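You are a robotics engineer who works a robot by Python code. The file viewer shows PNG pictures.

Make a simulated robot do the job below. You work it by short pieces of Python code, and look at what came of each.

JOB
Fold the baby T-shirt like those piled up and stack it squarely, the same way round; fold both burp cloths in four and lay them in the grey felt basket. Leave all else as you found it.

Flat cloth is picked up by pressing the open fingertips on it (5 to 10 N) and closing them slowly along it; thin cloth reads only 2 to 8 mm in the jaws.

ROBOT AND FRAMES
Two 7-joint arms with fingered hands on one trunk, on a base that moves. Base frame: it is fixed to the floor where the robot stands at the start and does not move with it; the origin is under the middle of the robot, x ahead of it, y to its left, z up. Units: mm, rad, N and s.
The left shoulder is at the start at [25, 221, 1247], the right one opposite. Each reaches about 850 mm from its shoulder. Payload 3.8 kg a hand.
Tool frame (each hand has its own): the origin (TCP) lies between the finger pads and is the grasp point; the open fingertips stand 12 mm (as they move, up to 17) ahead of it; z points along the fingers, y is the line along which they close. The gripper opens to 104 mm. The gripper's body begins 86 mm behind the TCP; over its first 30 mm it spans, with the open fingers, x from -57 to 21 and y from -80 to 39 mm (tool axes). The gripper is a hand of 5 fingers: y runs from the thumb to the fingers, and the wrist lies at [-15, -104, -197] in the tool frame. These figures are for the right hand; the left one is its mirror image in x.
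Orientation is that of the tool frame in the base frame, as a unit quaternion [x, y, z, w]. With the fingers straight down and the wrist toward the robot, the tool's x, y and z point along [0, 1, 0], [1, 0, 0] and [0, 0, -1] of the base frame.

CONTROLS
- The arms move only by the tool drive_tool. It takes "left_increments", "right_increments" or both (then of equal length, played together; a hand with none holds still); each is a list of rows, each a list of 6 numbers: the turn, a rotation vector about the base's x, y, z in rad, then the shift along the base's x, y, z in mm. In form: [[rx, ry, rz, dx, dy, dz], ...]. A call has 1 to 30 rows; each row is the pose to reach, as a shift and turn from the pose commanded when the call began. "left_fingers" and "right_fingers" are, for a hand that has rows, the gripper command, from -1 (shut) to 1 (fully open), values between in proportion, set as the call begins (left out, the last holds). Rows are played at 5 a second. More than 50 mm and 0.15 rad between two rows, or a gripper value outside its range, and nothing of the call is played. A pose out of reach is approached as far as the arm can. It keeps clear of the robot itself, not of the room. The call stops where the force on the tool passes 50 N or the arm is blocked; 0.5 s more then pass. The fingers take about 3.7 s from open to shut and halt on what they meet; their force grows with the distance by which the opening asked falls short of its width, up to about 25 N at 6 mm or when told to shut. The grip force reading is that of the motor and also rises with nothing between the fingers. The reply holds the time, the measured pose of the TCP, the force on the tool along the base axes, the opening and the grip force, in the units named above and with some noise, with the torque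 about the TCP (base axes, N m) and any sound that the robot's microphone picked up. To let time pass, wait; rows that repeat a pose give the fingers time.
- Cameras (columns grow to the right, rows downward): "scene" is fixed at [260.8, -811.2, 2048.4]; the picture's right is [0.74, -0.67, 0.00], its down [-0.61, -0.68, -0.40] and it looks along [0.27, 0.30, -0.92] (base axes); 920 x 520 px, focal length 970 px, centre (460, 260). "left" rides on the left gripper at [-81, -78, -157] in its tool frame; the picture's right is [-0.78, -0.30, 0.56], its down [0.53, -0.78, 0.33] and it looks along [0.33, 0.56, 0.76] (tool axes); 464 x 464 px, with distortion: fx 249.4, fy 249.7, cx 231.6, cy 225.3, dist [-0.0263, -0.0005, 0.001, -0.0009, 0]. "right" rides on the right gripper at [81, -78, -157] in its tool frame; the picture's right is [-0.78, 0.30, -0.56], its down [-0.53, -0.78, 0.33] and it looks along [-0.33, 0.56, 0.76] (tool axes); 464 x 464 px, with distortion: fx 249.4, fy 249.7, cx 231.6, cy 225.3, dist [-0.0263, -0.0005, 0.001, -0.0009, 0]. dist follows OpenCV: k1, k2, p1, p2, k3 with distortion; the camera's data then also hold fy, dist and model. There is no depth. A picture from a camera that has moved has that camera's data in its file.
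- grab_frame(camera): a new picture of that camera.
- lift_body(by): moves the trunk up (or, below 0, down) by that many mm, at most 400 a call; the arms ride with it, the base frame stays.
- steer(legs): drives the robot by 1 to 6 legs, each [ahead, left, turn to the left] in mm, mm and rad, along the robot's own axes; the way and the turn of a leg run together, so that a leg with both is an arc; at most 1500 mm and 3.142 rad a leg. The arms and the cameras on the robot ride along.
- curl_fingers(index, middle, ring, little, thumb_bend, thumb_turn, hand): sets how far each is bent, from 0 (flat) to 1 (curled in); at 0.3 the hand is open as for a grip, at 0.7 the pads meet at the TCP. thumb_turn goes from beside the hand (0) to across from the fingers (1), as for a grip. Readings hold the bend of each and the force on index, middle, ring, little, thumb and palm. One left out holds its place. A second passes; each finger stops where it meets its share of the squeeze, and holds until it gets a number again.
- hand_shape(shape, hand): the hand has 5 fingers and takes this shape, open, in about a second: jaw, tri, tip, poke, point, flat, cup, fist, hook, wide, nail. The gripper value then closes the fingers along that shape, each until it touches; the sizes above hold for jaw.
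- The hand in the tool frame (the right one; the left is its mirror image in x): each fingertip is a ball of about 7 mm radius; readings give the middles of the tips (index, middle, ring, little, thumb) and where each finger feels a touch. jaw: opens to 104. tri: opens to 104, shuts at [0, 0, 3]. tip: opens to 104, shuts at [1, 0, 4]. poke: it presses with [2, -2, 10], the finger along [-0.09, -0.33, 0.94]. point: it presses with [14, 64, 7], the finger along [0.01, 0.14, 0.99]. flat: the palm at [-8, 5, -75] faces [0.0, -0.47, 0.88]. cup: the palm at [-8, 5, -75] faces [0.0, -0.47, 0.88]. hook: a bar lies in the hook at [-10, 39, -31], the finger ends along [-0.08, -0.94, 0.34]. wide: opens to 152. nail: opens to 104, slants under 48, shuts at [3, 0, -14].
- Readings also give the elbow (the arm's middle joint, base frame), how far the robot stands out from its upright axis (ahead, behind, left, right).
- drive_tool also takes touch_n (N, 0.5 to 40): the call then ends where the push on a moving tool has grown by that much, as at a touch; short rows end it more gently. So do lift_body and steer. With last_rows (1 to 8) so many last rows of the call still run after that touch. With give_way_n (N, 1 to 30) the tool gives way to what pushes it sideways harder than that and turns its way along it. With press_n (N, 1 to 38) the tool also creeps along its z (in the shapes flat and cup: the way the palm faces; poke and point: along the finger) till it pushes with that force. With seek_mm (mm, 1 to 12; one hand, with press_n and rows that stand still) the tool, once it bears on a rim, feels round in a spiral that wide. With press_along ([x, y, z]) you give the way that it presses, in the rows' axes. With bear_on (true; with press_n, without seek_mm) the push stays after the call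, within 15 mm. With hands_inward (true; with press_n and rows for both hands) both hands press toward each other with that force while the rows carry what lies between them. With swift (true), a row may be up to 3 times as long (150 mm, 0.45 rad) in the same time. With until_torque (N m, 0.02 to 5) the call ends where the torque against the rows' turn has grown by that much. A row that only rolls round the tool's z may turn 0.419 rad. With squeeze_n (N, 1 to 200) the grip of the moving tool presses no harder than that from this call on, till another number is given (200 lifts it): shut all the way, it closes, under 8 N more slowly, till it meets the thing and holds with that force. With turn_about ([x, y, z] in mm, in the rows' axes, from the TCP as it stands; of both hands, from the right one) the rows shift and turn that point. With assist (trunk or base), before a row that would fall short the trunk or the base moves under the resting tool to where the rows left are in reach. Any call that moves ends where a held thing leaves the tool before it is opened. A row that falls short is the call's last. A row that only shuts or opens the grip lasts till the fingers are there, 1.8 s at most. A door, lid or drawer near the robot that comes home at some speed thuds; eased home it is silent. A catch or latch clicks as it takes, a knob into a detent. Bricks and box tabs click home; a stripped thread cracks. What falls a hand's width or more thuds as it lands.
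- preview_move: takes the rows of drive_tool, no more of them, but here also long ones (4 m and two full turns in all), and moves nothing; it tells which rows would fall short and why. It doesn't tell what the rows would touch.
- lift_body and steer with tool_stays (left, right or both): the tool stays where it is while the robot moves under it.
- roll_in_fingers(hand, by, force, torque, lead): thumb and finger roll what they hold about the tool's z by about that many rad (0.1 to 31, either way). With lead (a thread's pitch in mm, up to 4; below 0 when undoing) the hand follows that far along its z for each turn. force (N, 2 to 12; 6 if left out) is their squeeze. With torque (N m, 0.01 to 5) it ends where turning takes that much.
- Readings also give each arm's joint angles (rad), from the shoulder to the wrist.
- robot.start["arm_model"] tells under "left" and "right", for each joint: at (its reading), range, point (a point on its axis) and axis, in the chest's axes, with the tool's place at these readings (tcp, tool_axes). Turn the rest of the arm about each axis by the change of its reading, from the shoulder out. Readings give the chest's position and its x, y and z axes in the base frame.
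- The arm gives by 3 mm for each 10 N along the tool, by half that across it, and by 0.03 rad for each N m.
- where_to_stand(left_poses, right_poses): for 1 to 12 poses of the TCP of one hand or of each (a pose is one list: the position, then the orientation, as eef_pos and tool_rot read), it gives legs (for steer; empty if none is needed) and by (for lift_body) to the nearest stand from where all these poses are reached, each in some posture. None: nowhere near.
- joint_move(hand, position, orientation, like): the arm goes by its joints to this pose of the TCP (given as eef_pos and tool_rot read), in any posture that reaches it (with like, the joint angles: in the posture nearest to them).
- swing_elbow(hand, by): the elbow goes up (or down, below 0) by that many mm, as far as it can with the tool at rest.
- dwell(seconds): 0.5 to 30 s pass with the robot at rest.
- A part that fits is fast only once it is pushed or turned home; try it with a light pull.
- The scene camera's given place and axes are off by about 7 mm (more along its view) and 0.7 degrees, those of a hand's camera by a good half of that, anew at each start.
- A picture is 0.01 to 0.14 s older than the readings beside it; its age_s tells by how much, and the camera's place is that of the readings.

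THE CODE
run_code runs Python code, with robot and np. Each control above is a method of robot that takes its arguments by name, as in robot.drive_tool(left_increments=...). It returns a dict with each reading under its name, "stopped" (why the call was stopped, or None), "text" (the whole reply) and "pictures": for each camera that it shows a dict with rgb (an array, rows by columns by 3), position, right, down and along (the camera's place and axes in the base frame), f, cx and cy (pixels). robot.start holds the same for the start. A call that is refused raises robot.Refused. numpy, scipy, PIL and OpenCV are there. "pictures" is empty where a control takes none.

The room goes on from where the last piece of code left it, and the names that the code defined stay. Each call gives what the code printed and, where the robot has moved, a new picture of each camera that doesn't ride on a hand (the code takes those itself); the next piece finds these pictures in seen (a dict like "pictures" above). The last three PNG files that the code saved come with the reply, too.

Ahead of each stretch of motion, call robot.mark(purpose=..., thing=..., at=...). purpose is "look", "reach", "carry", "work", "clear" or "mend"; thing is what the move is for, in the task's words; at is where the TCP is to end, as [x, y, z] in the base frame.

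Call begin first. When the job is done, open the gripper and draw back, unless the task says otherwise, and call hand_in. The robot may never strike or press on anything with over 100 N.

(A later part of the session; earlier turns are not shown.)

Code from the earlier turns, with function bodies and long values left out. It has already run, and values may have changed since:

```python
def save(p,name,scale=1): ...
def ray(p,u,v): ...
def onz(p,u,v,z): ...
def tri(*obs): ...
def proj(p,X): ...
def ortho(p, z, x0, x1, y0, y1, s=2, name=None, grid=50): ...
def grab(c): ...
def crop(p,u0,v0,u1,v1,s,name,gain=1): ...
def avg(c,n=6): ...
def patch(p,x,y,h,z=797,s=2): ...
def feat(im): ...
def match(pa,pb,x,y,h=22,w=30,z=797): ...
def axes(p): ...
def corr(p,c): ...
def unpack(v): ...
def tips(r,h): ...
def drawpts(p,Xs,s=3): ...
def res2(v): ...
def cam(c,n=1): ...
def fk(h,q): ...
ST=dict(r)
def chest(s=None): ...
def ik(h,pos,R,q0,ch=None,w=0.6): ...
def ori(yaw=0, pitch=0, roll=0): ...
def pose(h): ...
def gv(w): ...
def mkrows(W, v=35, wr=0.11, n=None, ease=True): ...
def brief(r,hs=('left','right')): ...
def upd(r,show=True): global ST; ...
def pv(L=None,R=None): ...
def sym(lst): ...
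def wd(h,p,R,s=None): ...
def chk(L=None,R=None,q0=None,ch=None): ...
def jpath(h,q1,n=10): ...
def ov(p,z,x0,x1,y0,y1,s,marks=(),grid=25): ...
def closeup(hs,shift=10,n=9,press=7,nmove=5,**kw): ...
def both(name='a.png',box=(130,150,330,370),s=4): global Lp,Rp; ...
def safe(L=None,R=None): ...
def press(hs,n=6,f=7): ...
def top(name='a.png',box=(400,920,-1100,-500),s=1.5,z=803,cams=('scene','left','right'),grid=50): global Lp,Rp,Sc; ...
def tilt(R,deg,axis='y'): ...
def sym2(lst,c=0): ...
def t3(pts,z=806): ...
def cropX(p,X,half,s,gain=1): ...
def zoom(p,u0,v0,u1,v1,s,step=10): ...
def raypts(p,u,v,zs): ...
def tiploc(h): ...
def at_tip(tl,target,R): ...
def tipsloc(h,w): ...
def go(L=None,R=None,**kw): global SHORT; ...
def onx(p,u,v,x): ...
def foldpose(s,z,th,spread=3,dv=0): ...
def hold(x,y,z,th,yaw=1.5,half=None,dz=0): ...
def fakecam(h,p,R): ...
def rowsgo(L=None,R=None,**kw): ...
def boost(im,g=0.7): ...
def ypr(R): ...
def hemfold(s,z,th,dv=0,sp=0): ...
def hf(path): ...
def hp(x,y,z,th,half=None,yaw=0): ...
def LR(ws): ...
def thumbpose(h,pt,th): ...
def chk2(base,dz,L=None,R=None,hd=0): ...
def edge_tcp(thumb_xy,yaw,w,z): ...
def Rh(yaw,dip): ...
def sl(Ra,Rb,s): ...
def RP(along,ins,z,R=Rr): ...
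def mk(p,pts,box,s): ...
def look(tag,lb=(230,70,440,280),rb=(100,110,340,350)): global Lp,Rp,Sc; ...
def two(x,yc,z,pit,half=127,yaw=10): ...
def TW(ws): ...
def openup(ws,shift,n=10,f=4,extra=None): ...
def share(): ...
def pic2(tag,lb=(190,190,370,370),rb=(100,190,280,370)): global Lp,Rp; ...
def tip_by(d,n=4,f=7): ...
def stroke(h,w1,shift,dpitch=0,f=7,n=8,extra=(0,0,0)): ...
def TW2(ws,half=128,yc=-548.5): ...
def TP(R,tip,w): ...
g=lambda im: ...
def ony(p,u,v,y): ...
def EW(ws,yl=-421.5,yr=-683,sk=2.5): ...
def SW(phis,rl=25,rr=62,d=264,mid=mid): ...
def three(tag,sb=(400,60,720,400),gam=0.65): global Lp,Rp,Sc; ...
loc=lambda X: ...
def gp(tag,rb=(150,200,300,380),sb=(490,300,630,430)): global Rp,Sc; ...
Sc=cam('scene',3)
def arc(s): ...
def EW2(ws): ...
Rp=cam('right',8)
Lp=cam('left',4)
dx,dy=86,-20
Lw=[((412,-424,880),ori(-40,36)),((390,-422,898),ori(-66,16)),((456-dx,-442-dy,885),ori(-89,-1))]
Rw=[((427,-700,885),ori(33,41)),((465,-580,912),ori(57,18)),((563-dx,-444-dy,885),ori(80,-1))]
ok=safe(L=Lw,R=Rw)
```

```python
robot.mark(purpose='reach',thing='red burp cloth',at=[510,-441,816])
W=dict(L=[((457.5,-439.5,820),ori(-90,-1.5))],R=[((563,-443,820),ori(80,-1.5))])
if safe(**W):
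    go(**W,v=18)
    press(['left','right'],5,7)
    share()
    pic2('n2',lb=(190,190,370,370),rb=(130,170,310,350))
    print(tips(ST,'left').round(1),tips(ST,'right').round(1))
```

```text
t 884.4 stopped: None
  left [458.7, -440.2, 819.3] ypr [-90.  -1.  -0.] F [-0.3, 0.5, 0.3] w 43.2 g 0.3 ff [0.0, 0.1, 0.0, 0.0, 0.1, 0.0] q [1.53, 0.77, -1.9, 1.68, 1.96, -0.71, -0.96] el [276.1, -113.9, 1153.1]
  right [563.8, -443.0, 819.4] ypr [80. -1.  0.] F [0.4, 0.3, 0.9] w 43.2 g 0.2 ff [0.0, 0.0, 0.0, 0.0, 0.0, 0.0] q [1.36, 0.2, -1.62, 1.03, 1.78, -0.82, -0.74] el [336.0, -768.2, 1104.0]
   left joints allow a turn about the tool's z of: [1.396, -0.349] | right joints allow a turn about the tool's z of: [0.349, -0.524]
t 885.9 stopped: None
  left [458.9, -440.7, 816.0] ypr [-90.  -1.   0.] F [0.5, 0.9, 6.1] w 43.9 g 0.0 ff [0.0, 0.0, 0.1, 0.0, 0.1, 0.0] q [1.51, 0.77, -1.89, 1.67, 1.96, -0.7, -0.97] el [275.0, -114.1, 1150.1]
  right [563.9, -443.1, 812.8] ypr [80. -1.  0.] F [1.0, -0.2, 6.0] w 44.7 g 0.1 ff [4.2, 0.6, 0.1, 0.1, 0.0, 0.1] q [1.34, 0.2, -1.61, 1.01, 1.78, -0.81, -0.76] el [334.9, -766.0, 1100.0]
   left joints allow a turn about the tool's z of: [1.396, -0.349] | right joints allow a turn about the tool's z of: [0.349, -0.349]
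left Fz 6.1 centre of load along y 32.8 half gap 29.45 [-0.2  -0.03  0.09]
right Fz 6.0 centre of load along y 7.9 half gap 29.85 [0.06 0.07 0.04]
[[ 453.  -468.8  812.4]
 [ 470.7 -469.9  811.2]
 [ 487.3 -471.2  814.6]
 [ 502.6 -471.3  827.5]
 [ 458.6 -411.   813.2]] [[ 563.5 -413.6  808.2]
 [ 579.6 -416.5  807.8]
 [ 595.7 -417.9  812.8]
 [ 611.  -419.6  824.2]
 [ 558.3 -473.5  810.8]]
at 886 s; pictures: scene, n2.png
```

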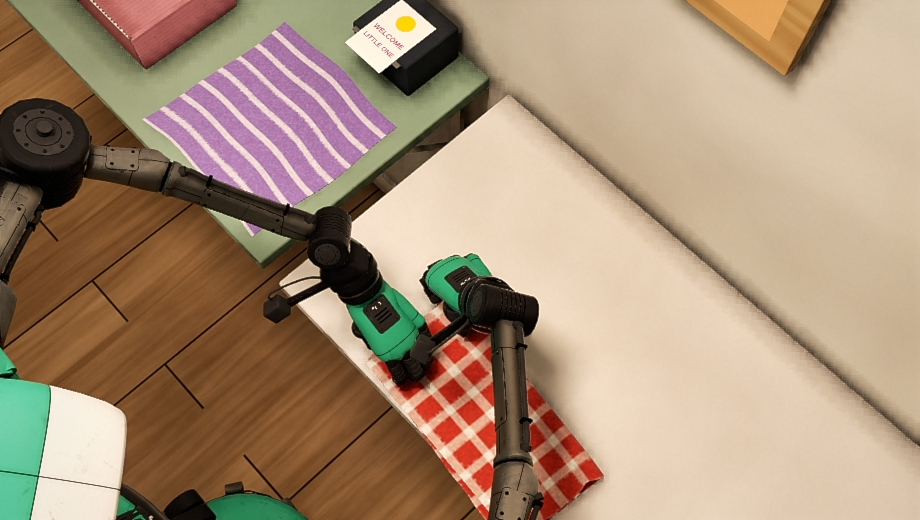

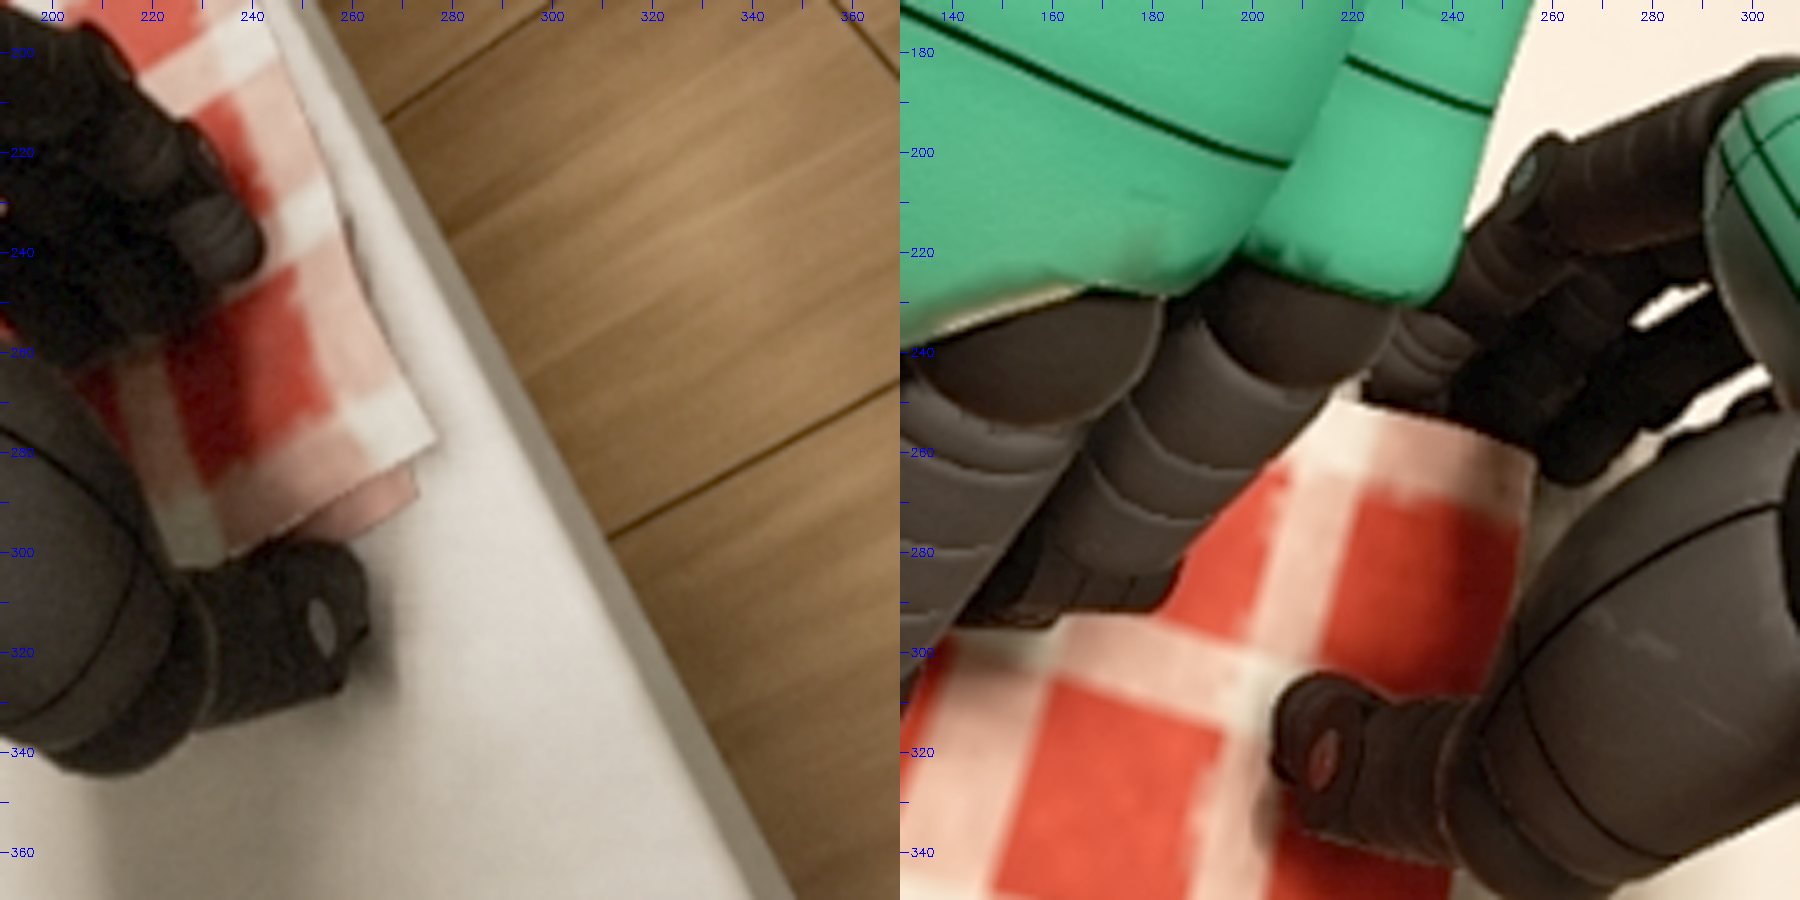

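```python
robot.mark(purpose='reach',thing='red burp cloth',at=[510,-453,816])
tip_by({'left':3.7,'right':1.0},n=4,f=7)
share()
print(tips(ST,'left')[:,2].round(1),tips(ST,'right')[:,2].round(1))
```

```text
t 887.2 stopped: None
  left [458.5, -440.7, 815.1] ypr [-90.   2.   0.] F [-1.6, 1.1, 7.7] w 44.7 g 0.1 ff [0.0, 0.1, 0.0, 0.1, 4.4, 0.0] q [1.47, 0.79, -1.85, 1.67, 2.02, -0.7, -1.05] el [269.0, -107.9, 1142.0]
  right [563.6, -443.3, 812.7] ypr [80. -0. -0.] F [0.8, -0.4, 5.1] w 45.0 g 0.2 ff [0.6, 1.5, 0.0, 0.0, 0.1, 0.1] q [1.34, 0.2, -1.61, 1.02, 1.78, -0.8, -0.76] el [334.1, -768.0, 1099.2]
   left joints allow a turn about the tool's z of: [1.571, -0.349] | right joints allow a turn about the tool's z of: [0.349, -0.524]
left Fz 7.7 centre of load along y -1.3 half gap 29.85 [ 0.01 -0.01  0.08]
right Fz 5.1 centre of load along y -15.2 half gap 30.0 [-0.07  0.05  0.06]
[812.4 812.7 815.3 828.2 811.5] [808.4 808.  813.1 824.5 810.2]
at 887 s; pictures: scene
```

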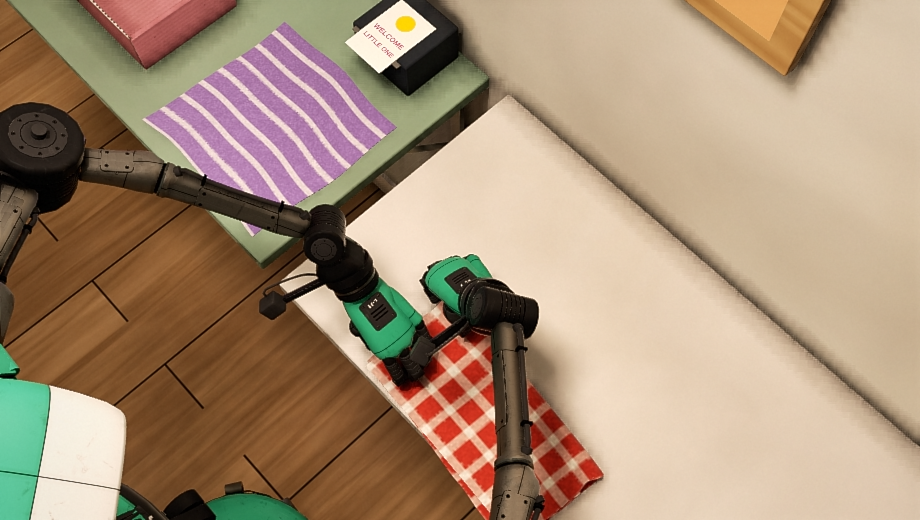

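```python
closeup(['left','right'],shift={'left':10,'right':-10},n=12,press=7,nmove=7)
for h in ('left','right'): print(tiploc(h).round(1))
pic2('n3',lb=(150,190,330,370),rb=(130,190,310,370))
```

```text
t 890.2 stopped: None
  left [459.6, -450.1, 816.2] ypr [-90.   2.   0.] F [1.3, 1.1, 7.3] w 0.0 g 25.1 ff [0.1, 0.0, 0.1, 0.0, 0.0, 0.1] q [1.47, 0.77, -1.85, 1.66, 2.01, -0.69, -1.03] el [272.9, -113.1, 1140.9]
  right [561.5, -452.2, 813.8] ypr [80. -1. -0.] F [-1.8, 0.2, 7.3] w 0.0 g 24.7 ff [0.0, 0.0, 0.0, 0.0, 0.0, 0.0] q [1.34, 0.24, -1.6, 1.06, 1.77, -0.8, -0.75] el [332.9, -778.0, 1098.9]
   left joints allow a turn about the tool's z of: [1.571, -0.349] | right joints allow a turn about the tool's z of: [0.349, -0.524]
[[ -6.8   3.8   5.2]
 [ 12.3   3.9   4.2]
 [ 27.8   1.2   1.3]
 [ 42.5   2.1 -12. ]
 [  0.5 -10.2   4. ]]
[[  4.9   1.2   3.3]
 [-11.3  -0.2   4.1]
 [-26.4  -1.6   1. ]
 [-41.2   1.9 -11.3]
 [  0.1 -15.1   3. ]]
at 891 s; pictures: scene, n3.png
```

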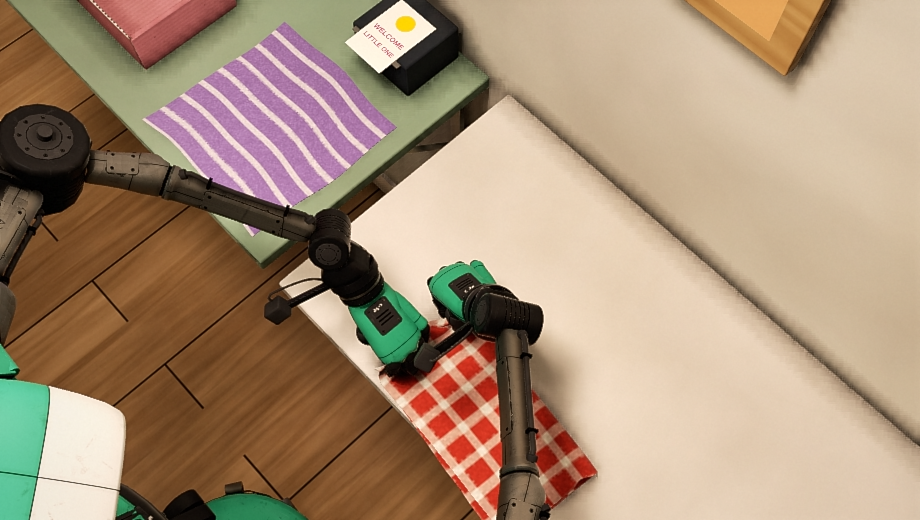

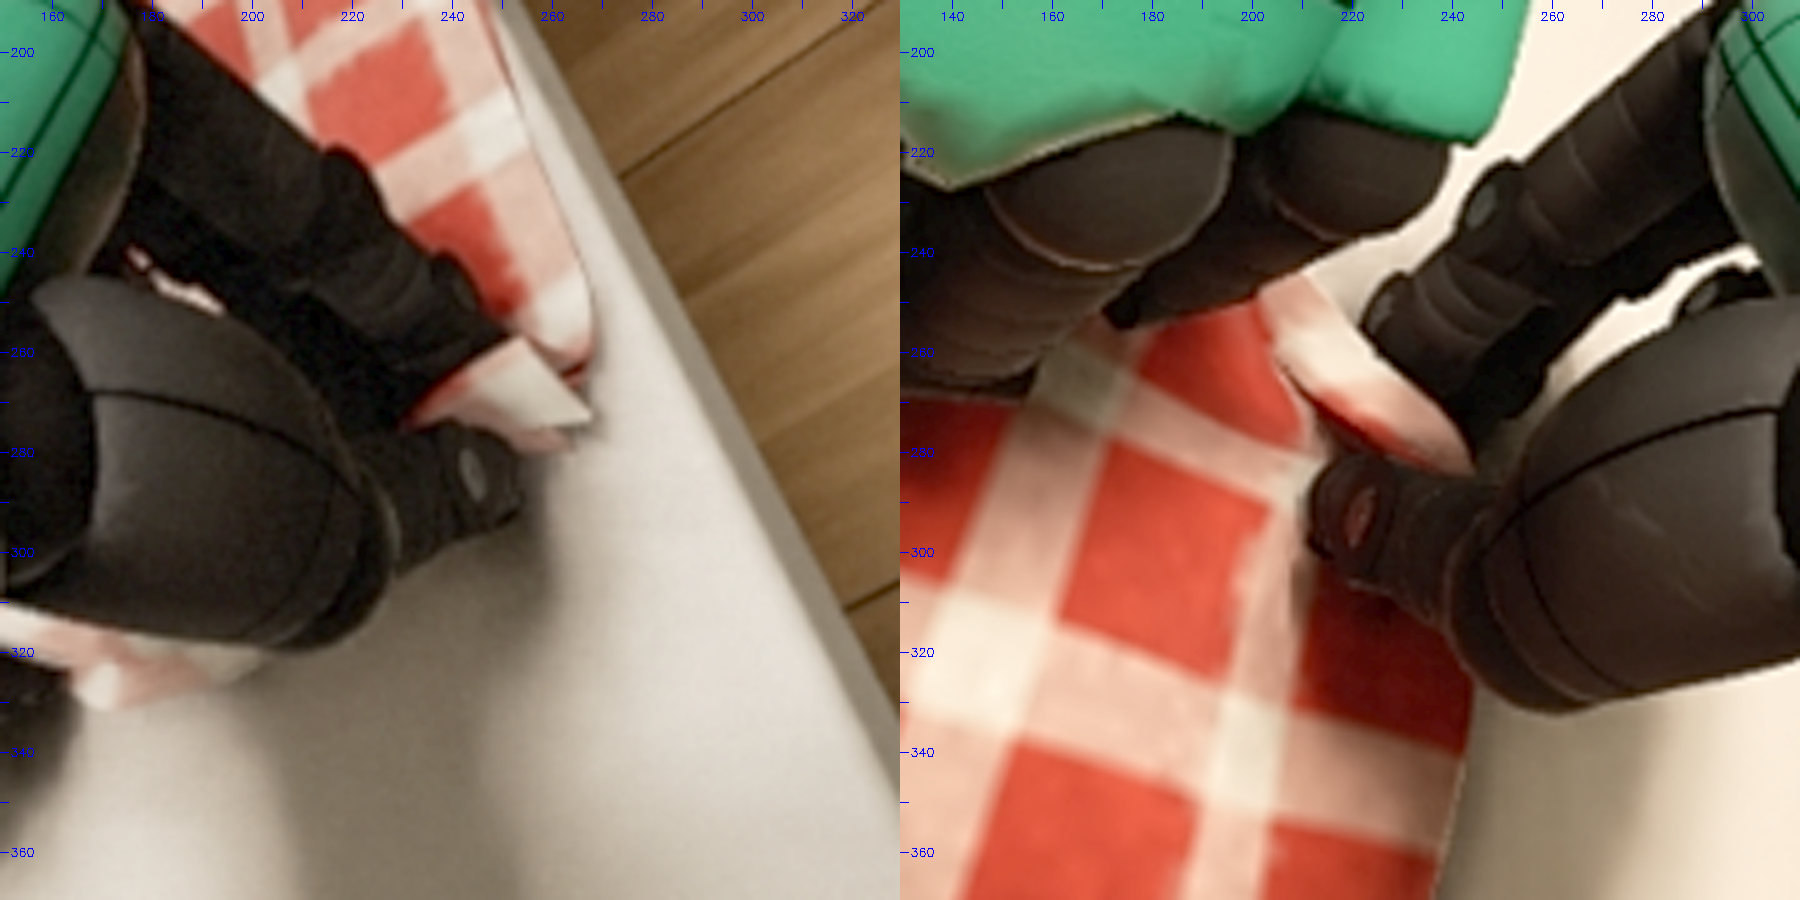

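```python
pl0=pose('left')[0];pr0=pose('right')[0]
def TA(ws):
    L=[];R=[]
    for y,z in ws:
        s=(y+451)/(-683.5+451)
        L.append(((pl0[0]-19.5*s,pl0[1]+(-679-pl0[1])*s,z+1),ori(-90-4*s,2-2*s)))
        R.append(((pr0[0]-19.5*s,pr0[1]+(-688-pr0[1])*s,z-1),ori(80-3*s,-1+s)))
    return dict(L=L,R=R)
W=TA([(-454,832),(-478,862),(-510,885)])
ok=safe(**TA([(-454,832),(-478,862),(-510,885),(-568,900),(-620,886),(-660,856),(-683.5,828)]));print(ok)
if ok:
    robot.mark(purpose='work',thing='red burp cloth',at=[491,-683,828])
    go(**W,v=16)
    three('n4',sb=(330,230,650,520))
```

```text
True
t 892.4 stopped: None
  left [453.3, -508.4, 882.6] ypr [-91.   1.  -0.] F [0.2, 0.1, 0.2] w 0.0 g 24.9 ff [0.0, 0.0, 0.1, 0.0, 0.0, 0.1] q [1.62, 0.67, -1.85, 1.74, 1.96, -0.74, -0.77] el [297.1, -138.1, 1175.1]
  right [557.4, -513.4, 880.2] ypr [79. -0.  0.] F [-0.3, 0.5, 0.2] w 0.0 g 25.1 ff [0.1, 0.0, 0.0, 0.0, 0.0, 0.0] q [1.45, 0.48, -1.58, 1.34, 1.79, -0.88, -0.67] el [325.2, -848.1, 1133.0]
   left joints allow a turn about the tool's z of: [1.396, -0.349] | right joints allow a turn about the tool's z of: [1.571, -0.873]
at 893 s; pictures: scene, n4_h.png, n4_s.png
```

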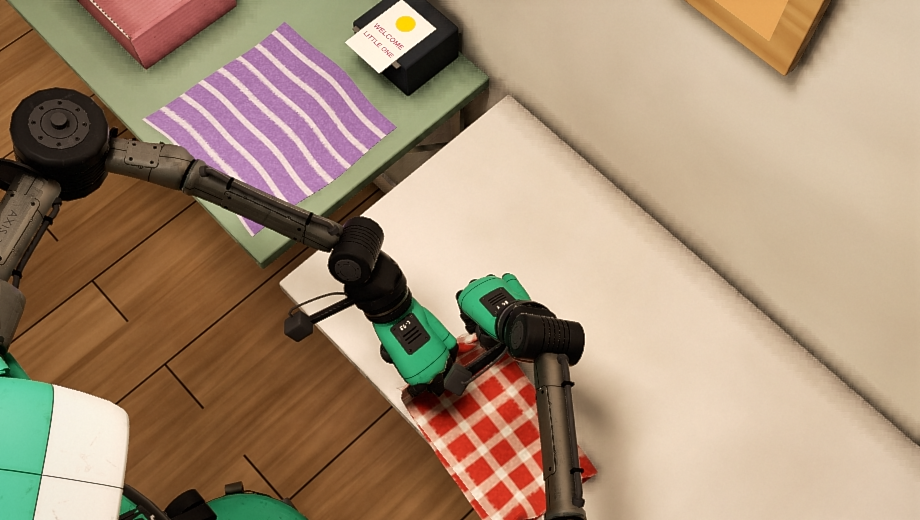

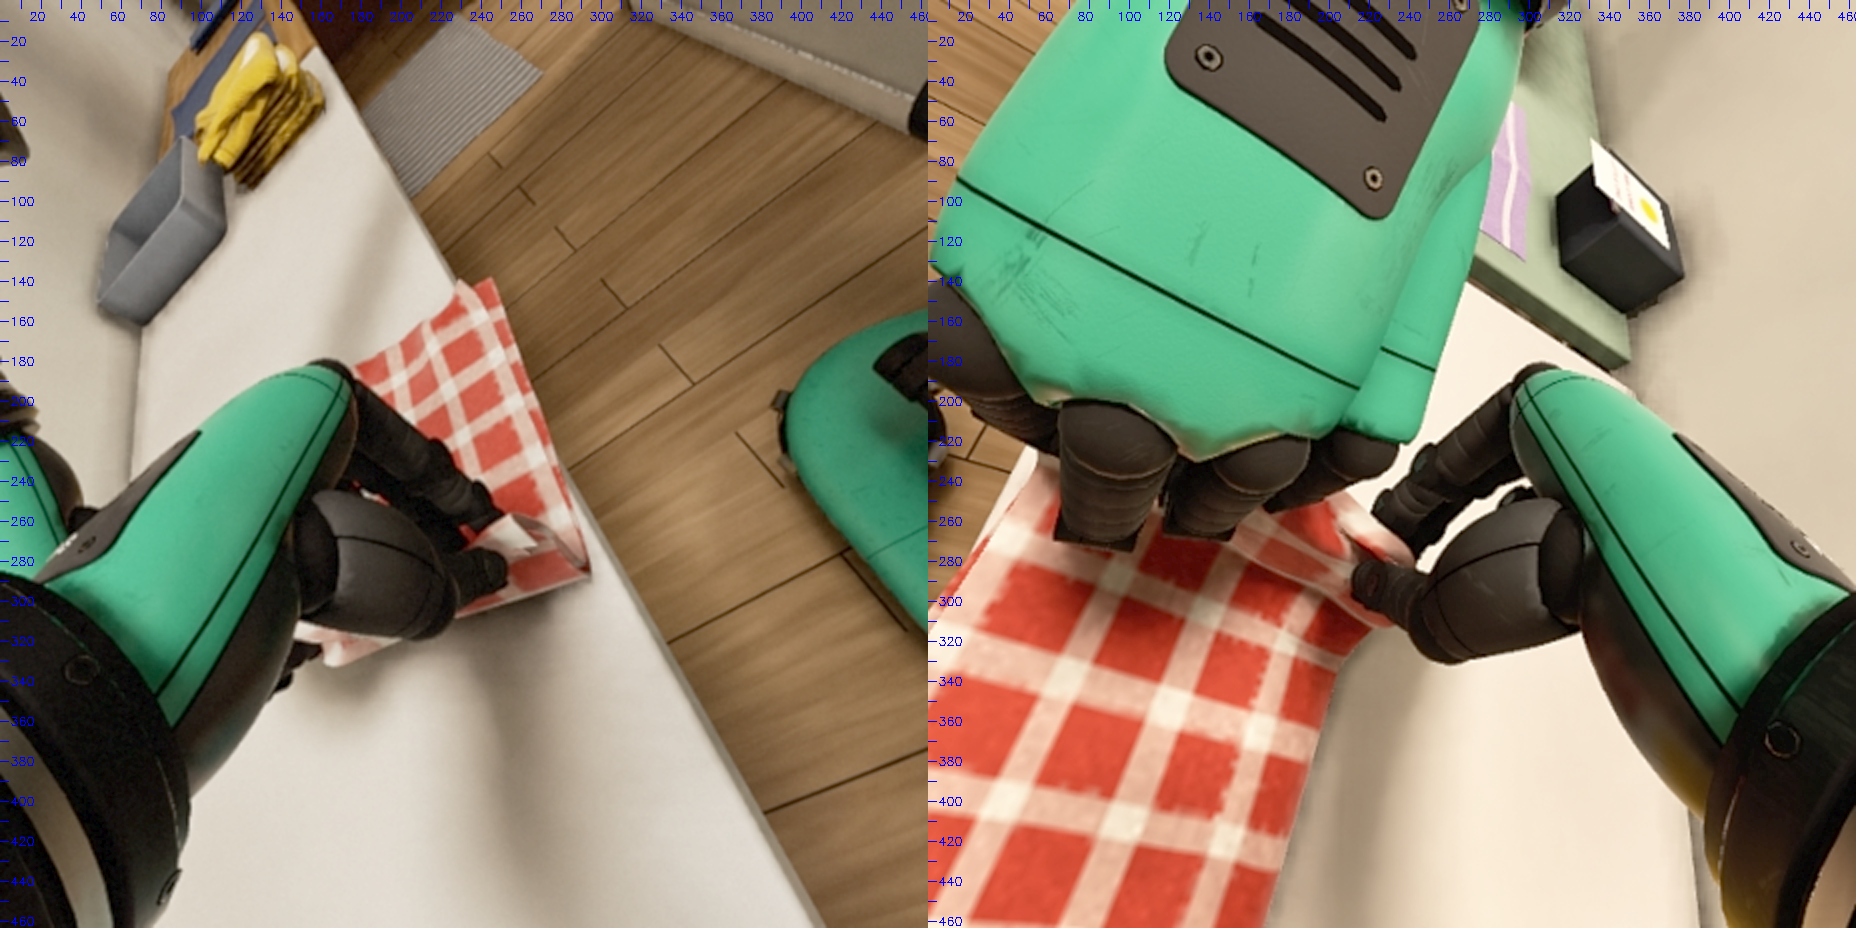

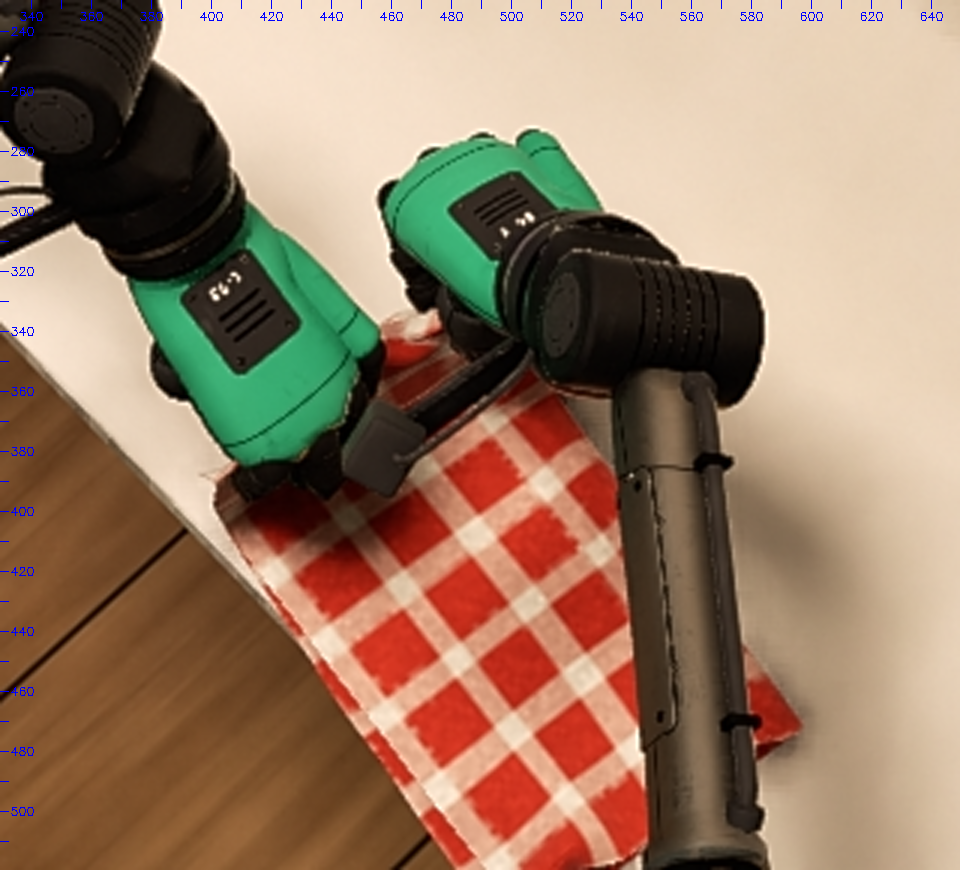

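```python
print('P',onz(Lp,245,139,803).round(),'Q',onz(Lp,229,140,812).round(),'edge',onz(Lp,200,168,807).round(),'F',onz(Sc,597,472,808).round())
W=TA([(-568,900),(-620,886),(-660,856),(-683.5,828)])
go(**W,v=16)
three('n5',sb=(380,280,680,520))
top('n6.png',box=(380,620,-780,-520),s=2.3,z=809)
```

```text
P [ 410. -718.  803.] Q [ 429. -728.  812.] edge [ 491. -729.  807.] F [ 562. -734.  808.]
t 896.4 stopped: None
  left [440.1, -678.6, 829.1] ypr [-94.   0.   0.] F [0.1, 0.2, 2.0] w 0.0 g 25.6 ff [0.0, 0.1, 0.0, 0.1, 0.0, 0.0] q [1.51, 0.12, -1.88, 1.35, 1.86, -0.64, -0.61] el [341.1, -290.0, 1140.0]
  right [541.8, -688.0, 827.2] ypr [77. -0.  0.] F [0.0, 0.3, 0.4] w 0.0 g 24.6 ff [0.0, 0.1, 0.1, 0.0, 0.0, 0.1] q [1.28, 0.88, -1.52, 1.44, 1.92, -0.89, -1.02] el [255.0, -945.1, 1116.9]
   left joints allow a turn about the tool's z of: [1.047, -0.175] | right joints allow a turn about the tool's z of: [1.571, -2.094]
at 896 s; pictures: scene, n5_h.png, n5_s.png, n6.png
```

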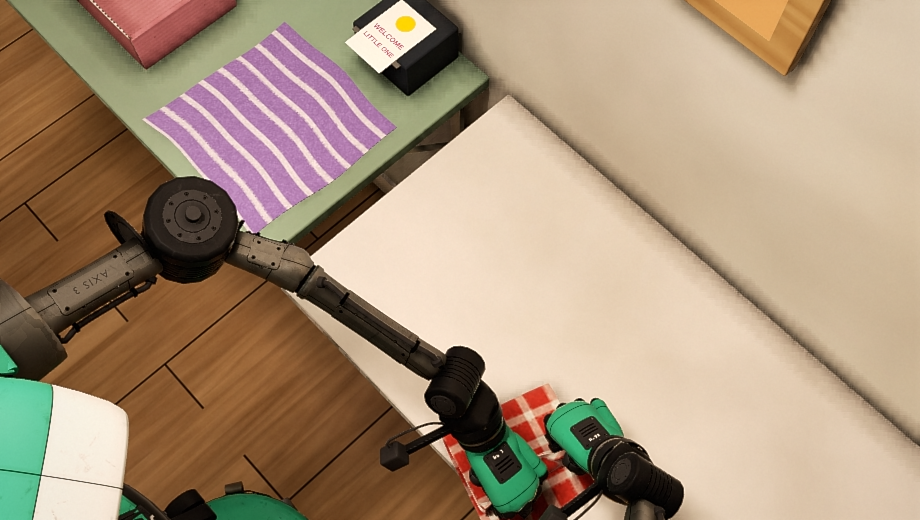

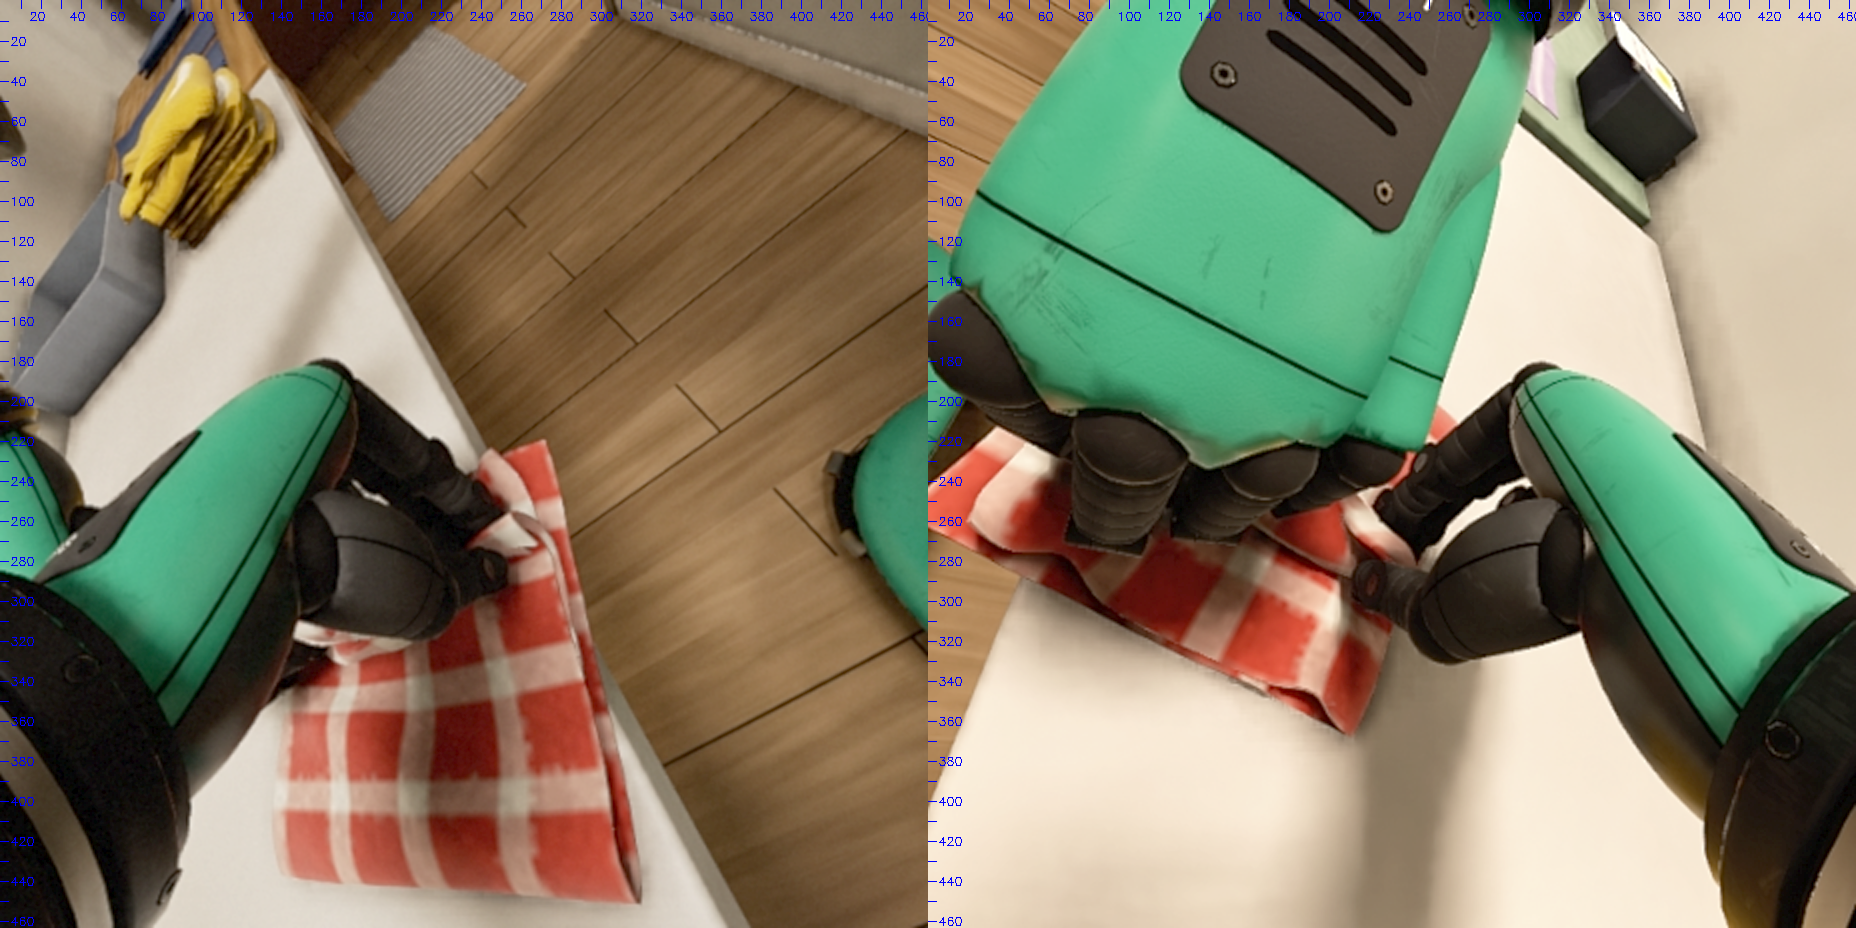

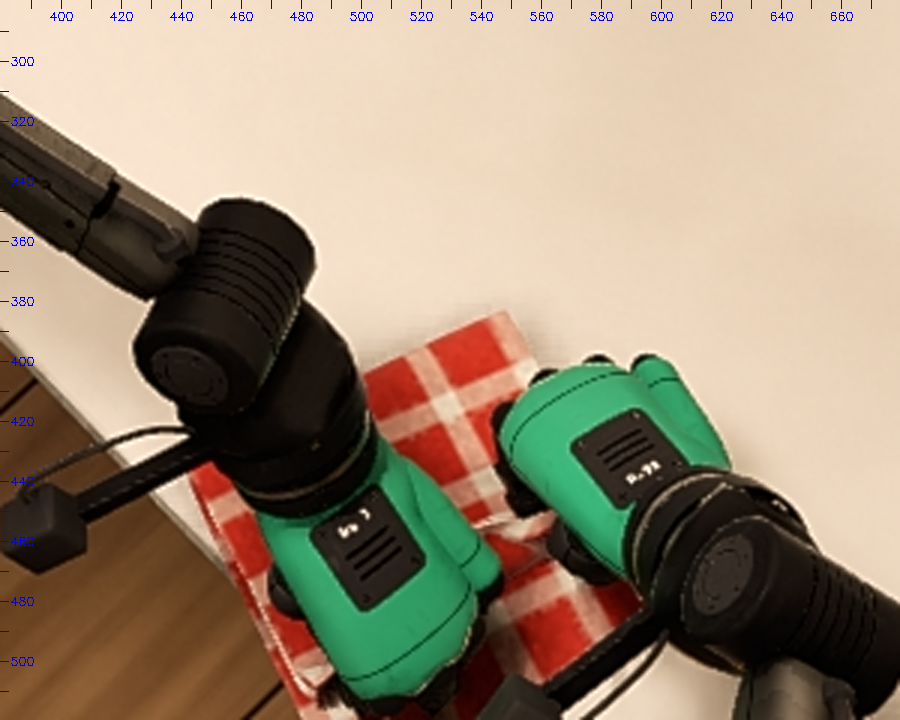

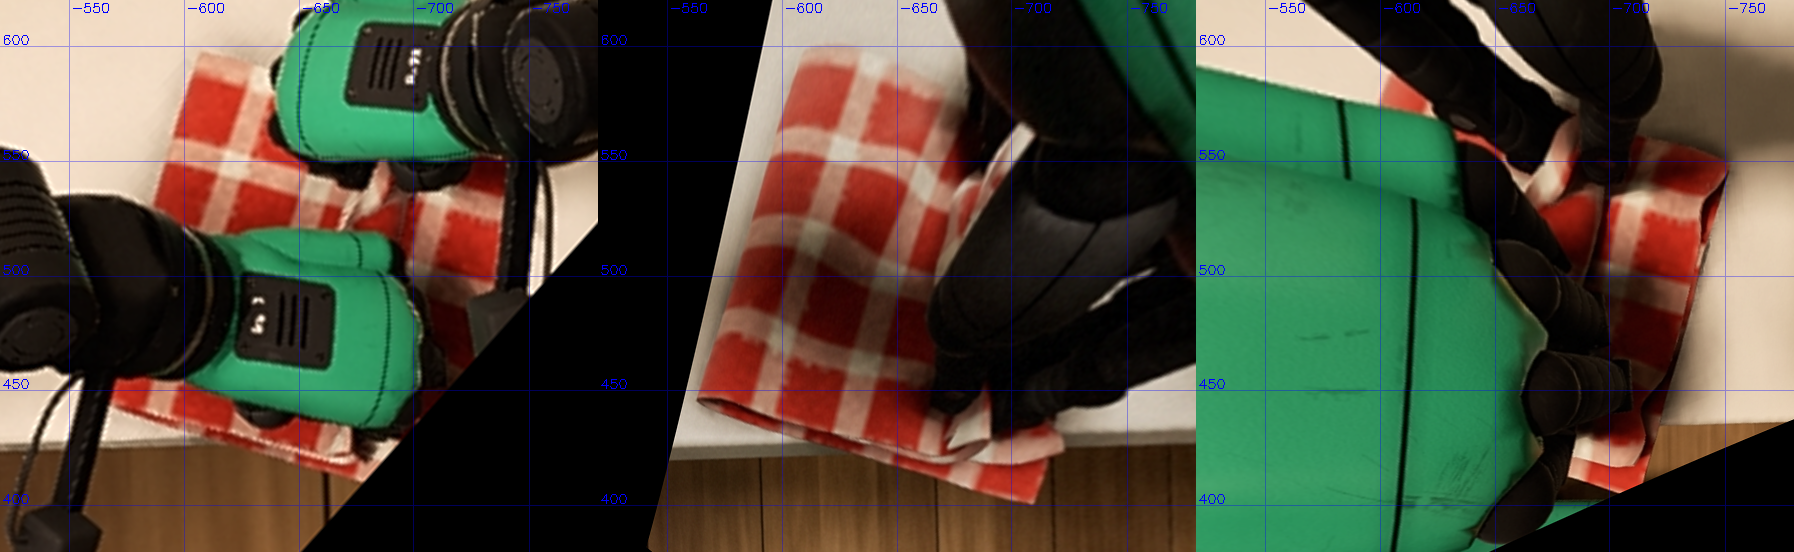

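```python
u=np.array([-0.27,-0.963,0])
pl,Rl=pose('left');pr,Rr=pose('right')
robot.mark(purpose='work',thing='red burp cloth',at=(pr+12*u).round().tolist())
go(R=[(pr+12*u,ori(75,0))],n=3)
robot.mark(purpose='clear',thing='red burp cloth',at=(pl+60*u).round().tolist())
s=[3,8,14,21,29,37,45,53,60]
rows=dict(left_increments=[[0,0,0,*(u*k*[0.3,1,1]+[0,0,-min(3,k/6)]).round(2)] for k in s],right_increments=[[0,0,0,*(u*k*[0.3,1,1]+[0,0,-min(2,k/8)]).round(2)] for k in s])
upd(robot.drive_tool(**rows,left_fingers=gv(30),right_fingers=gv(30)))
three('n7',sb=(380,280,680,520))
top('n8.png',box=(380,620,-790,-530),s=2.3,z=809)
```

```text
t 897.3 stopped: None
  left [440.4, -679.0, 829.3] ypr [-94.   0.   0.] F [0.1, 0.2, 1.7] w 0.0 g 24.9 ff [0.0, 0.0, 0.0, 0.1, 0.1, 0.1] q [1.51, 0.12, -1.88, 1.35, 1.86, -0.64, -0.61] el [341.1, -290.0, 1140.0]
  right [538.8, -699.1, 826.3] ypr [75. -0.  0.] F [-0.2, 0.6, 0.6] w 0.0 g 24.7 ff [0.0, 0.0, 0.0, 0.0, 0.1, 0.0] q [1.28, 0.91, -1.51, 1.46, 1.91, -0.87, -1.0] el [247.9, -952.0, 1118.0]
   right joints allow a turn about the tool's z of: [1.571, -2.094]
t 899.7 stopped: None
  left [435.3, -736.7, 825.6] ypr [-94.   0.   0.] F [-0.4, 0.5, 0.4] w 32.2 g 0.0 ff [0.1, 0.0, 0.0, 0.0, 0.0, 0.0] q [1.45, -0.07, -1.83, 1.16, 1.82, -0.68, -0.59] el [334.0, -344.0, 1123.0]
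  right [534.0, -757.8, 824.7] ypr [75. -0.  0.] F [0.3, 0.3, 0.4] w 29.9 g 0.0 ff [0.1, 0.1, 0.0, 0.1, 0.0, 0.0] q [1.23, 1.01, -1.46, 1.42, 1.99, -0.93, -1.15] el [225.9, -970.0, 1120.8]
   left joints allow a turn about the tool's z of: [0.524, -0.175] | right joints allow a turn about the tool's z of: [0.524, -2.094]
at 900 s; pictures: scene, n7_h.png, n7_s.png, n8.png
```

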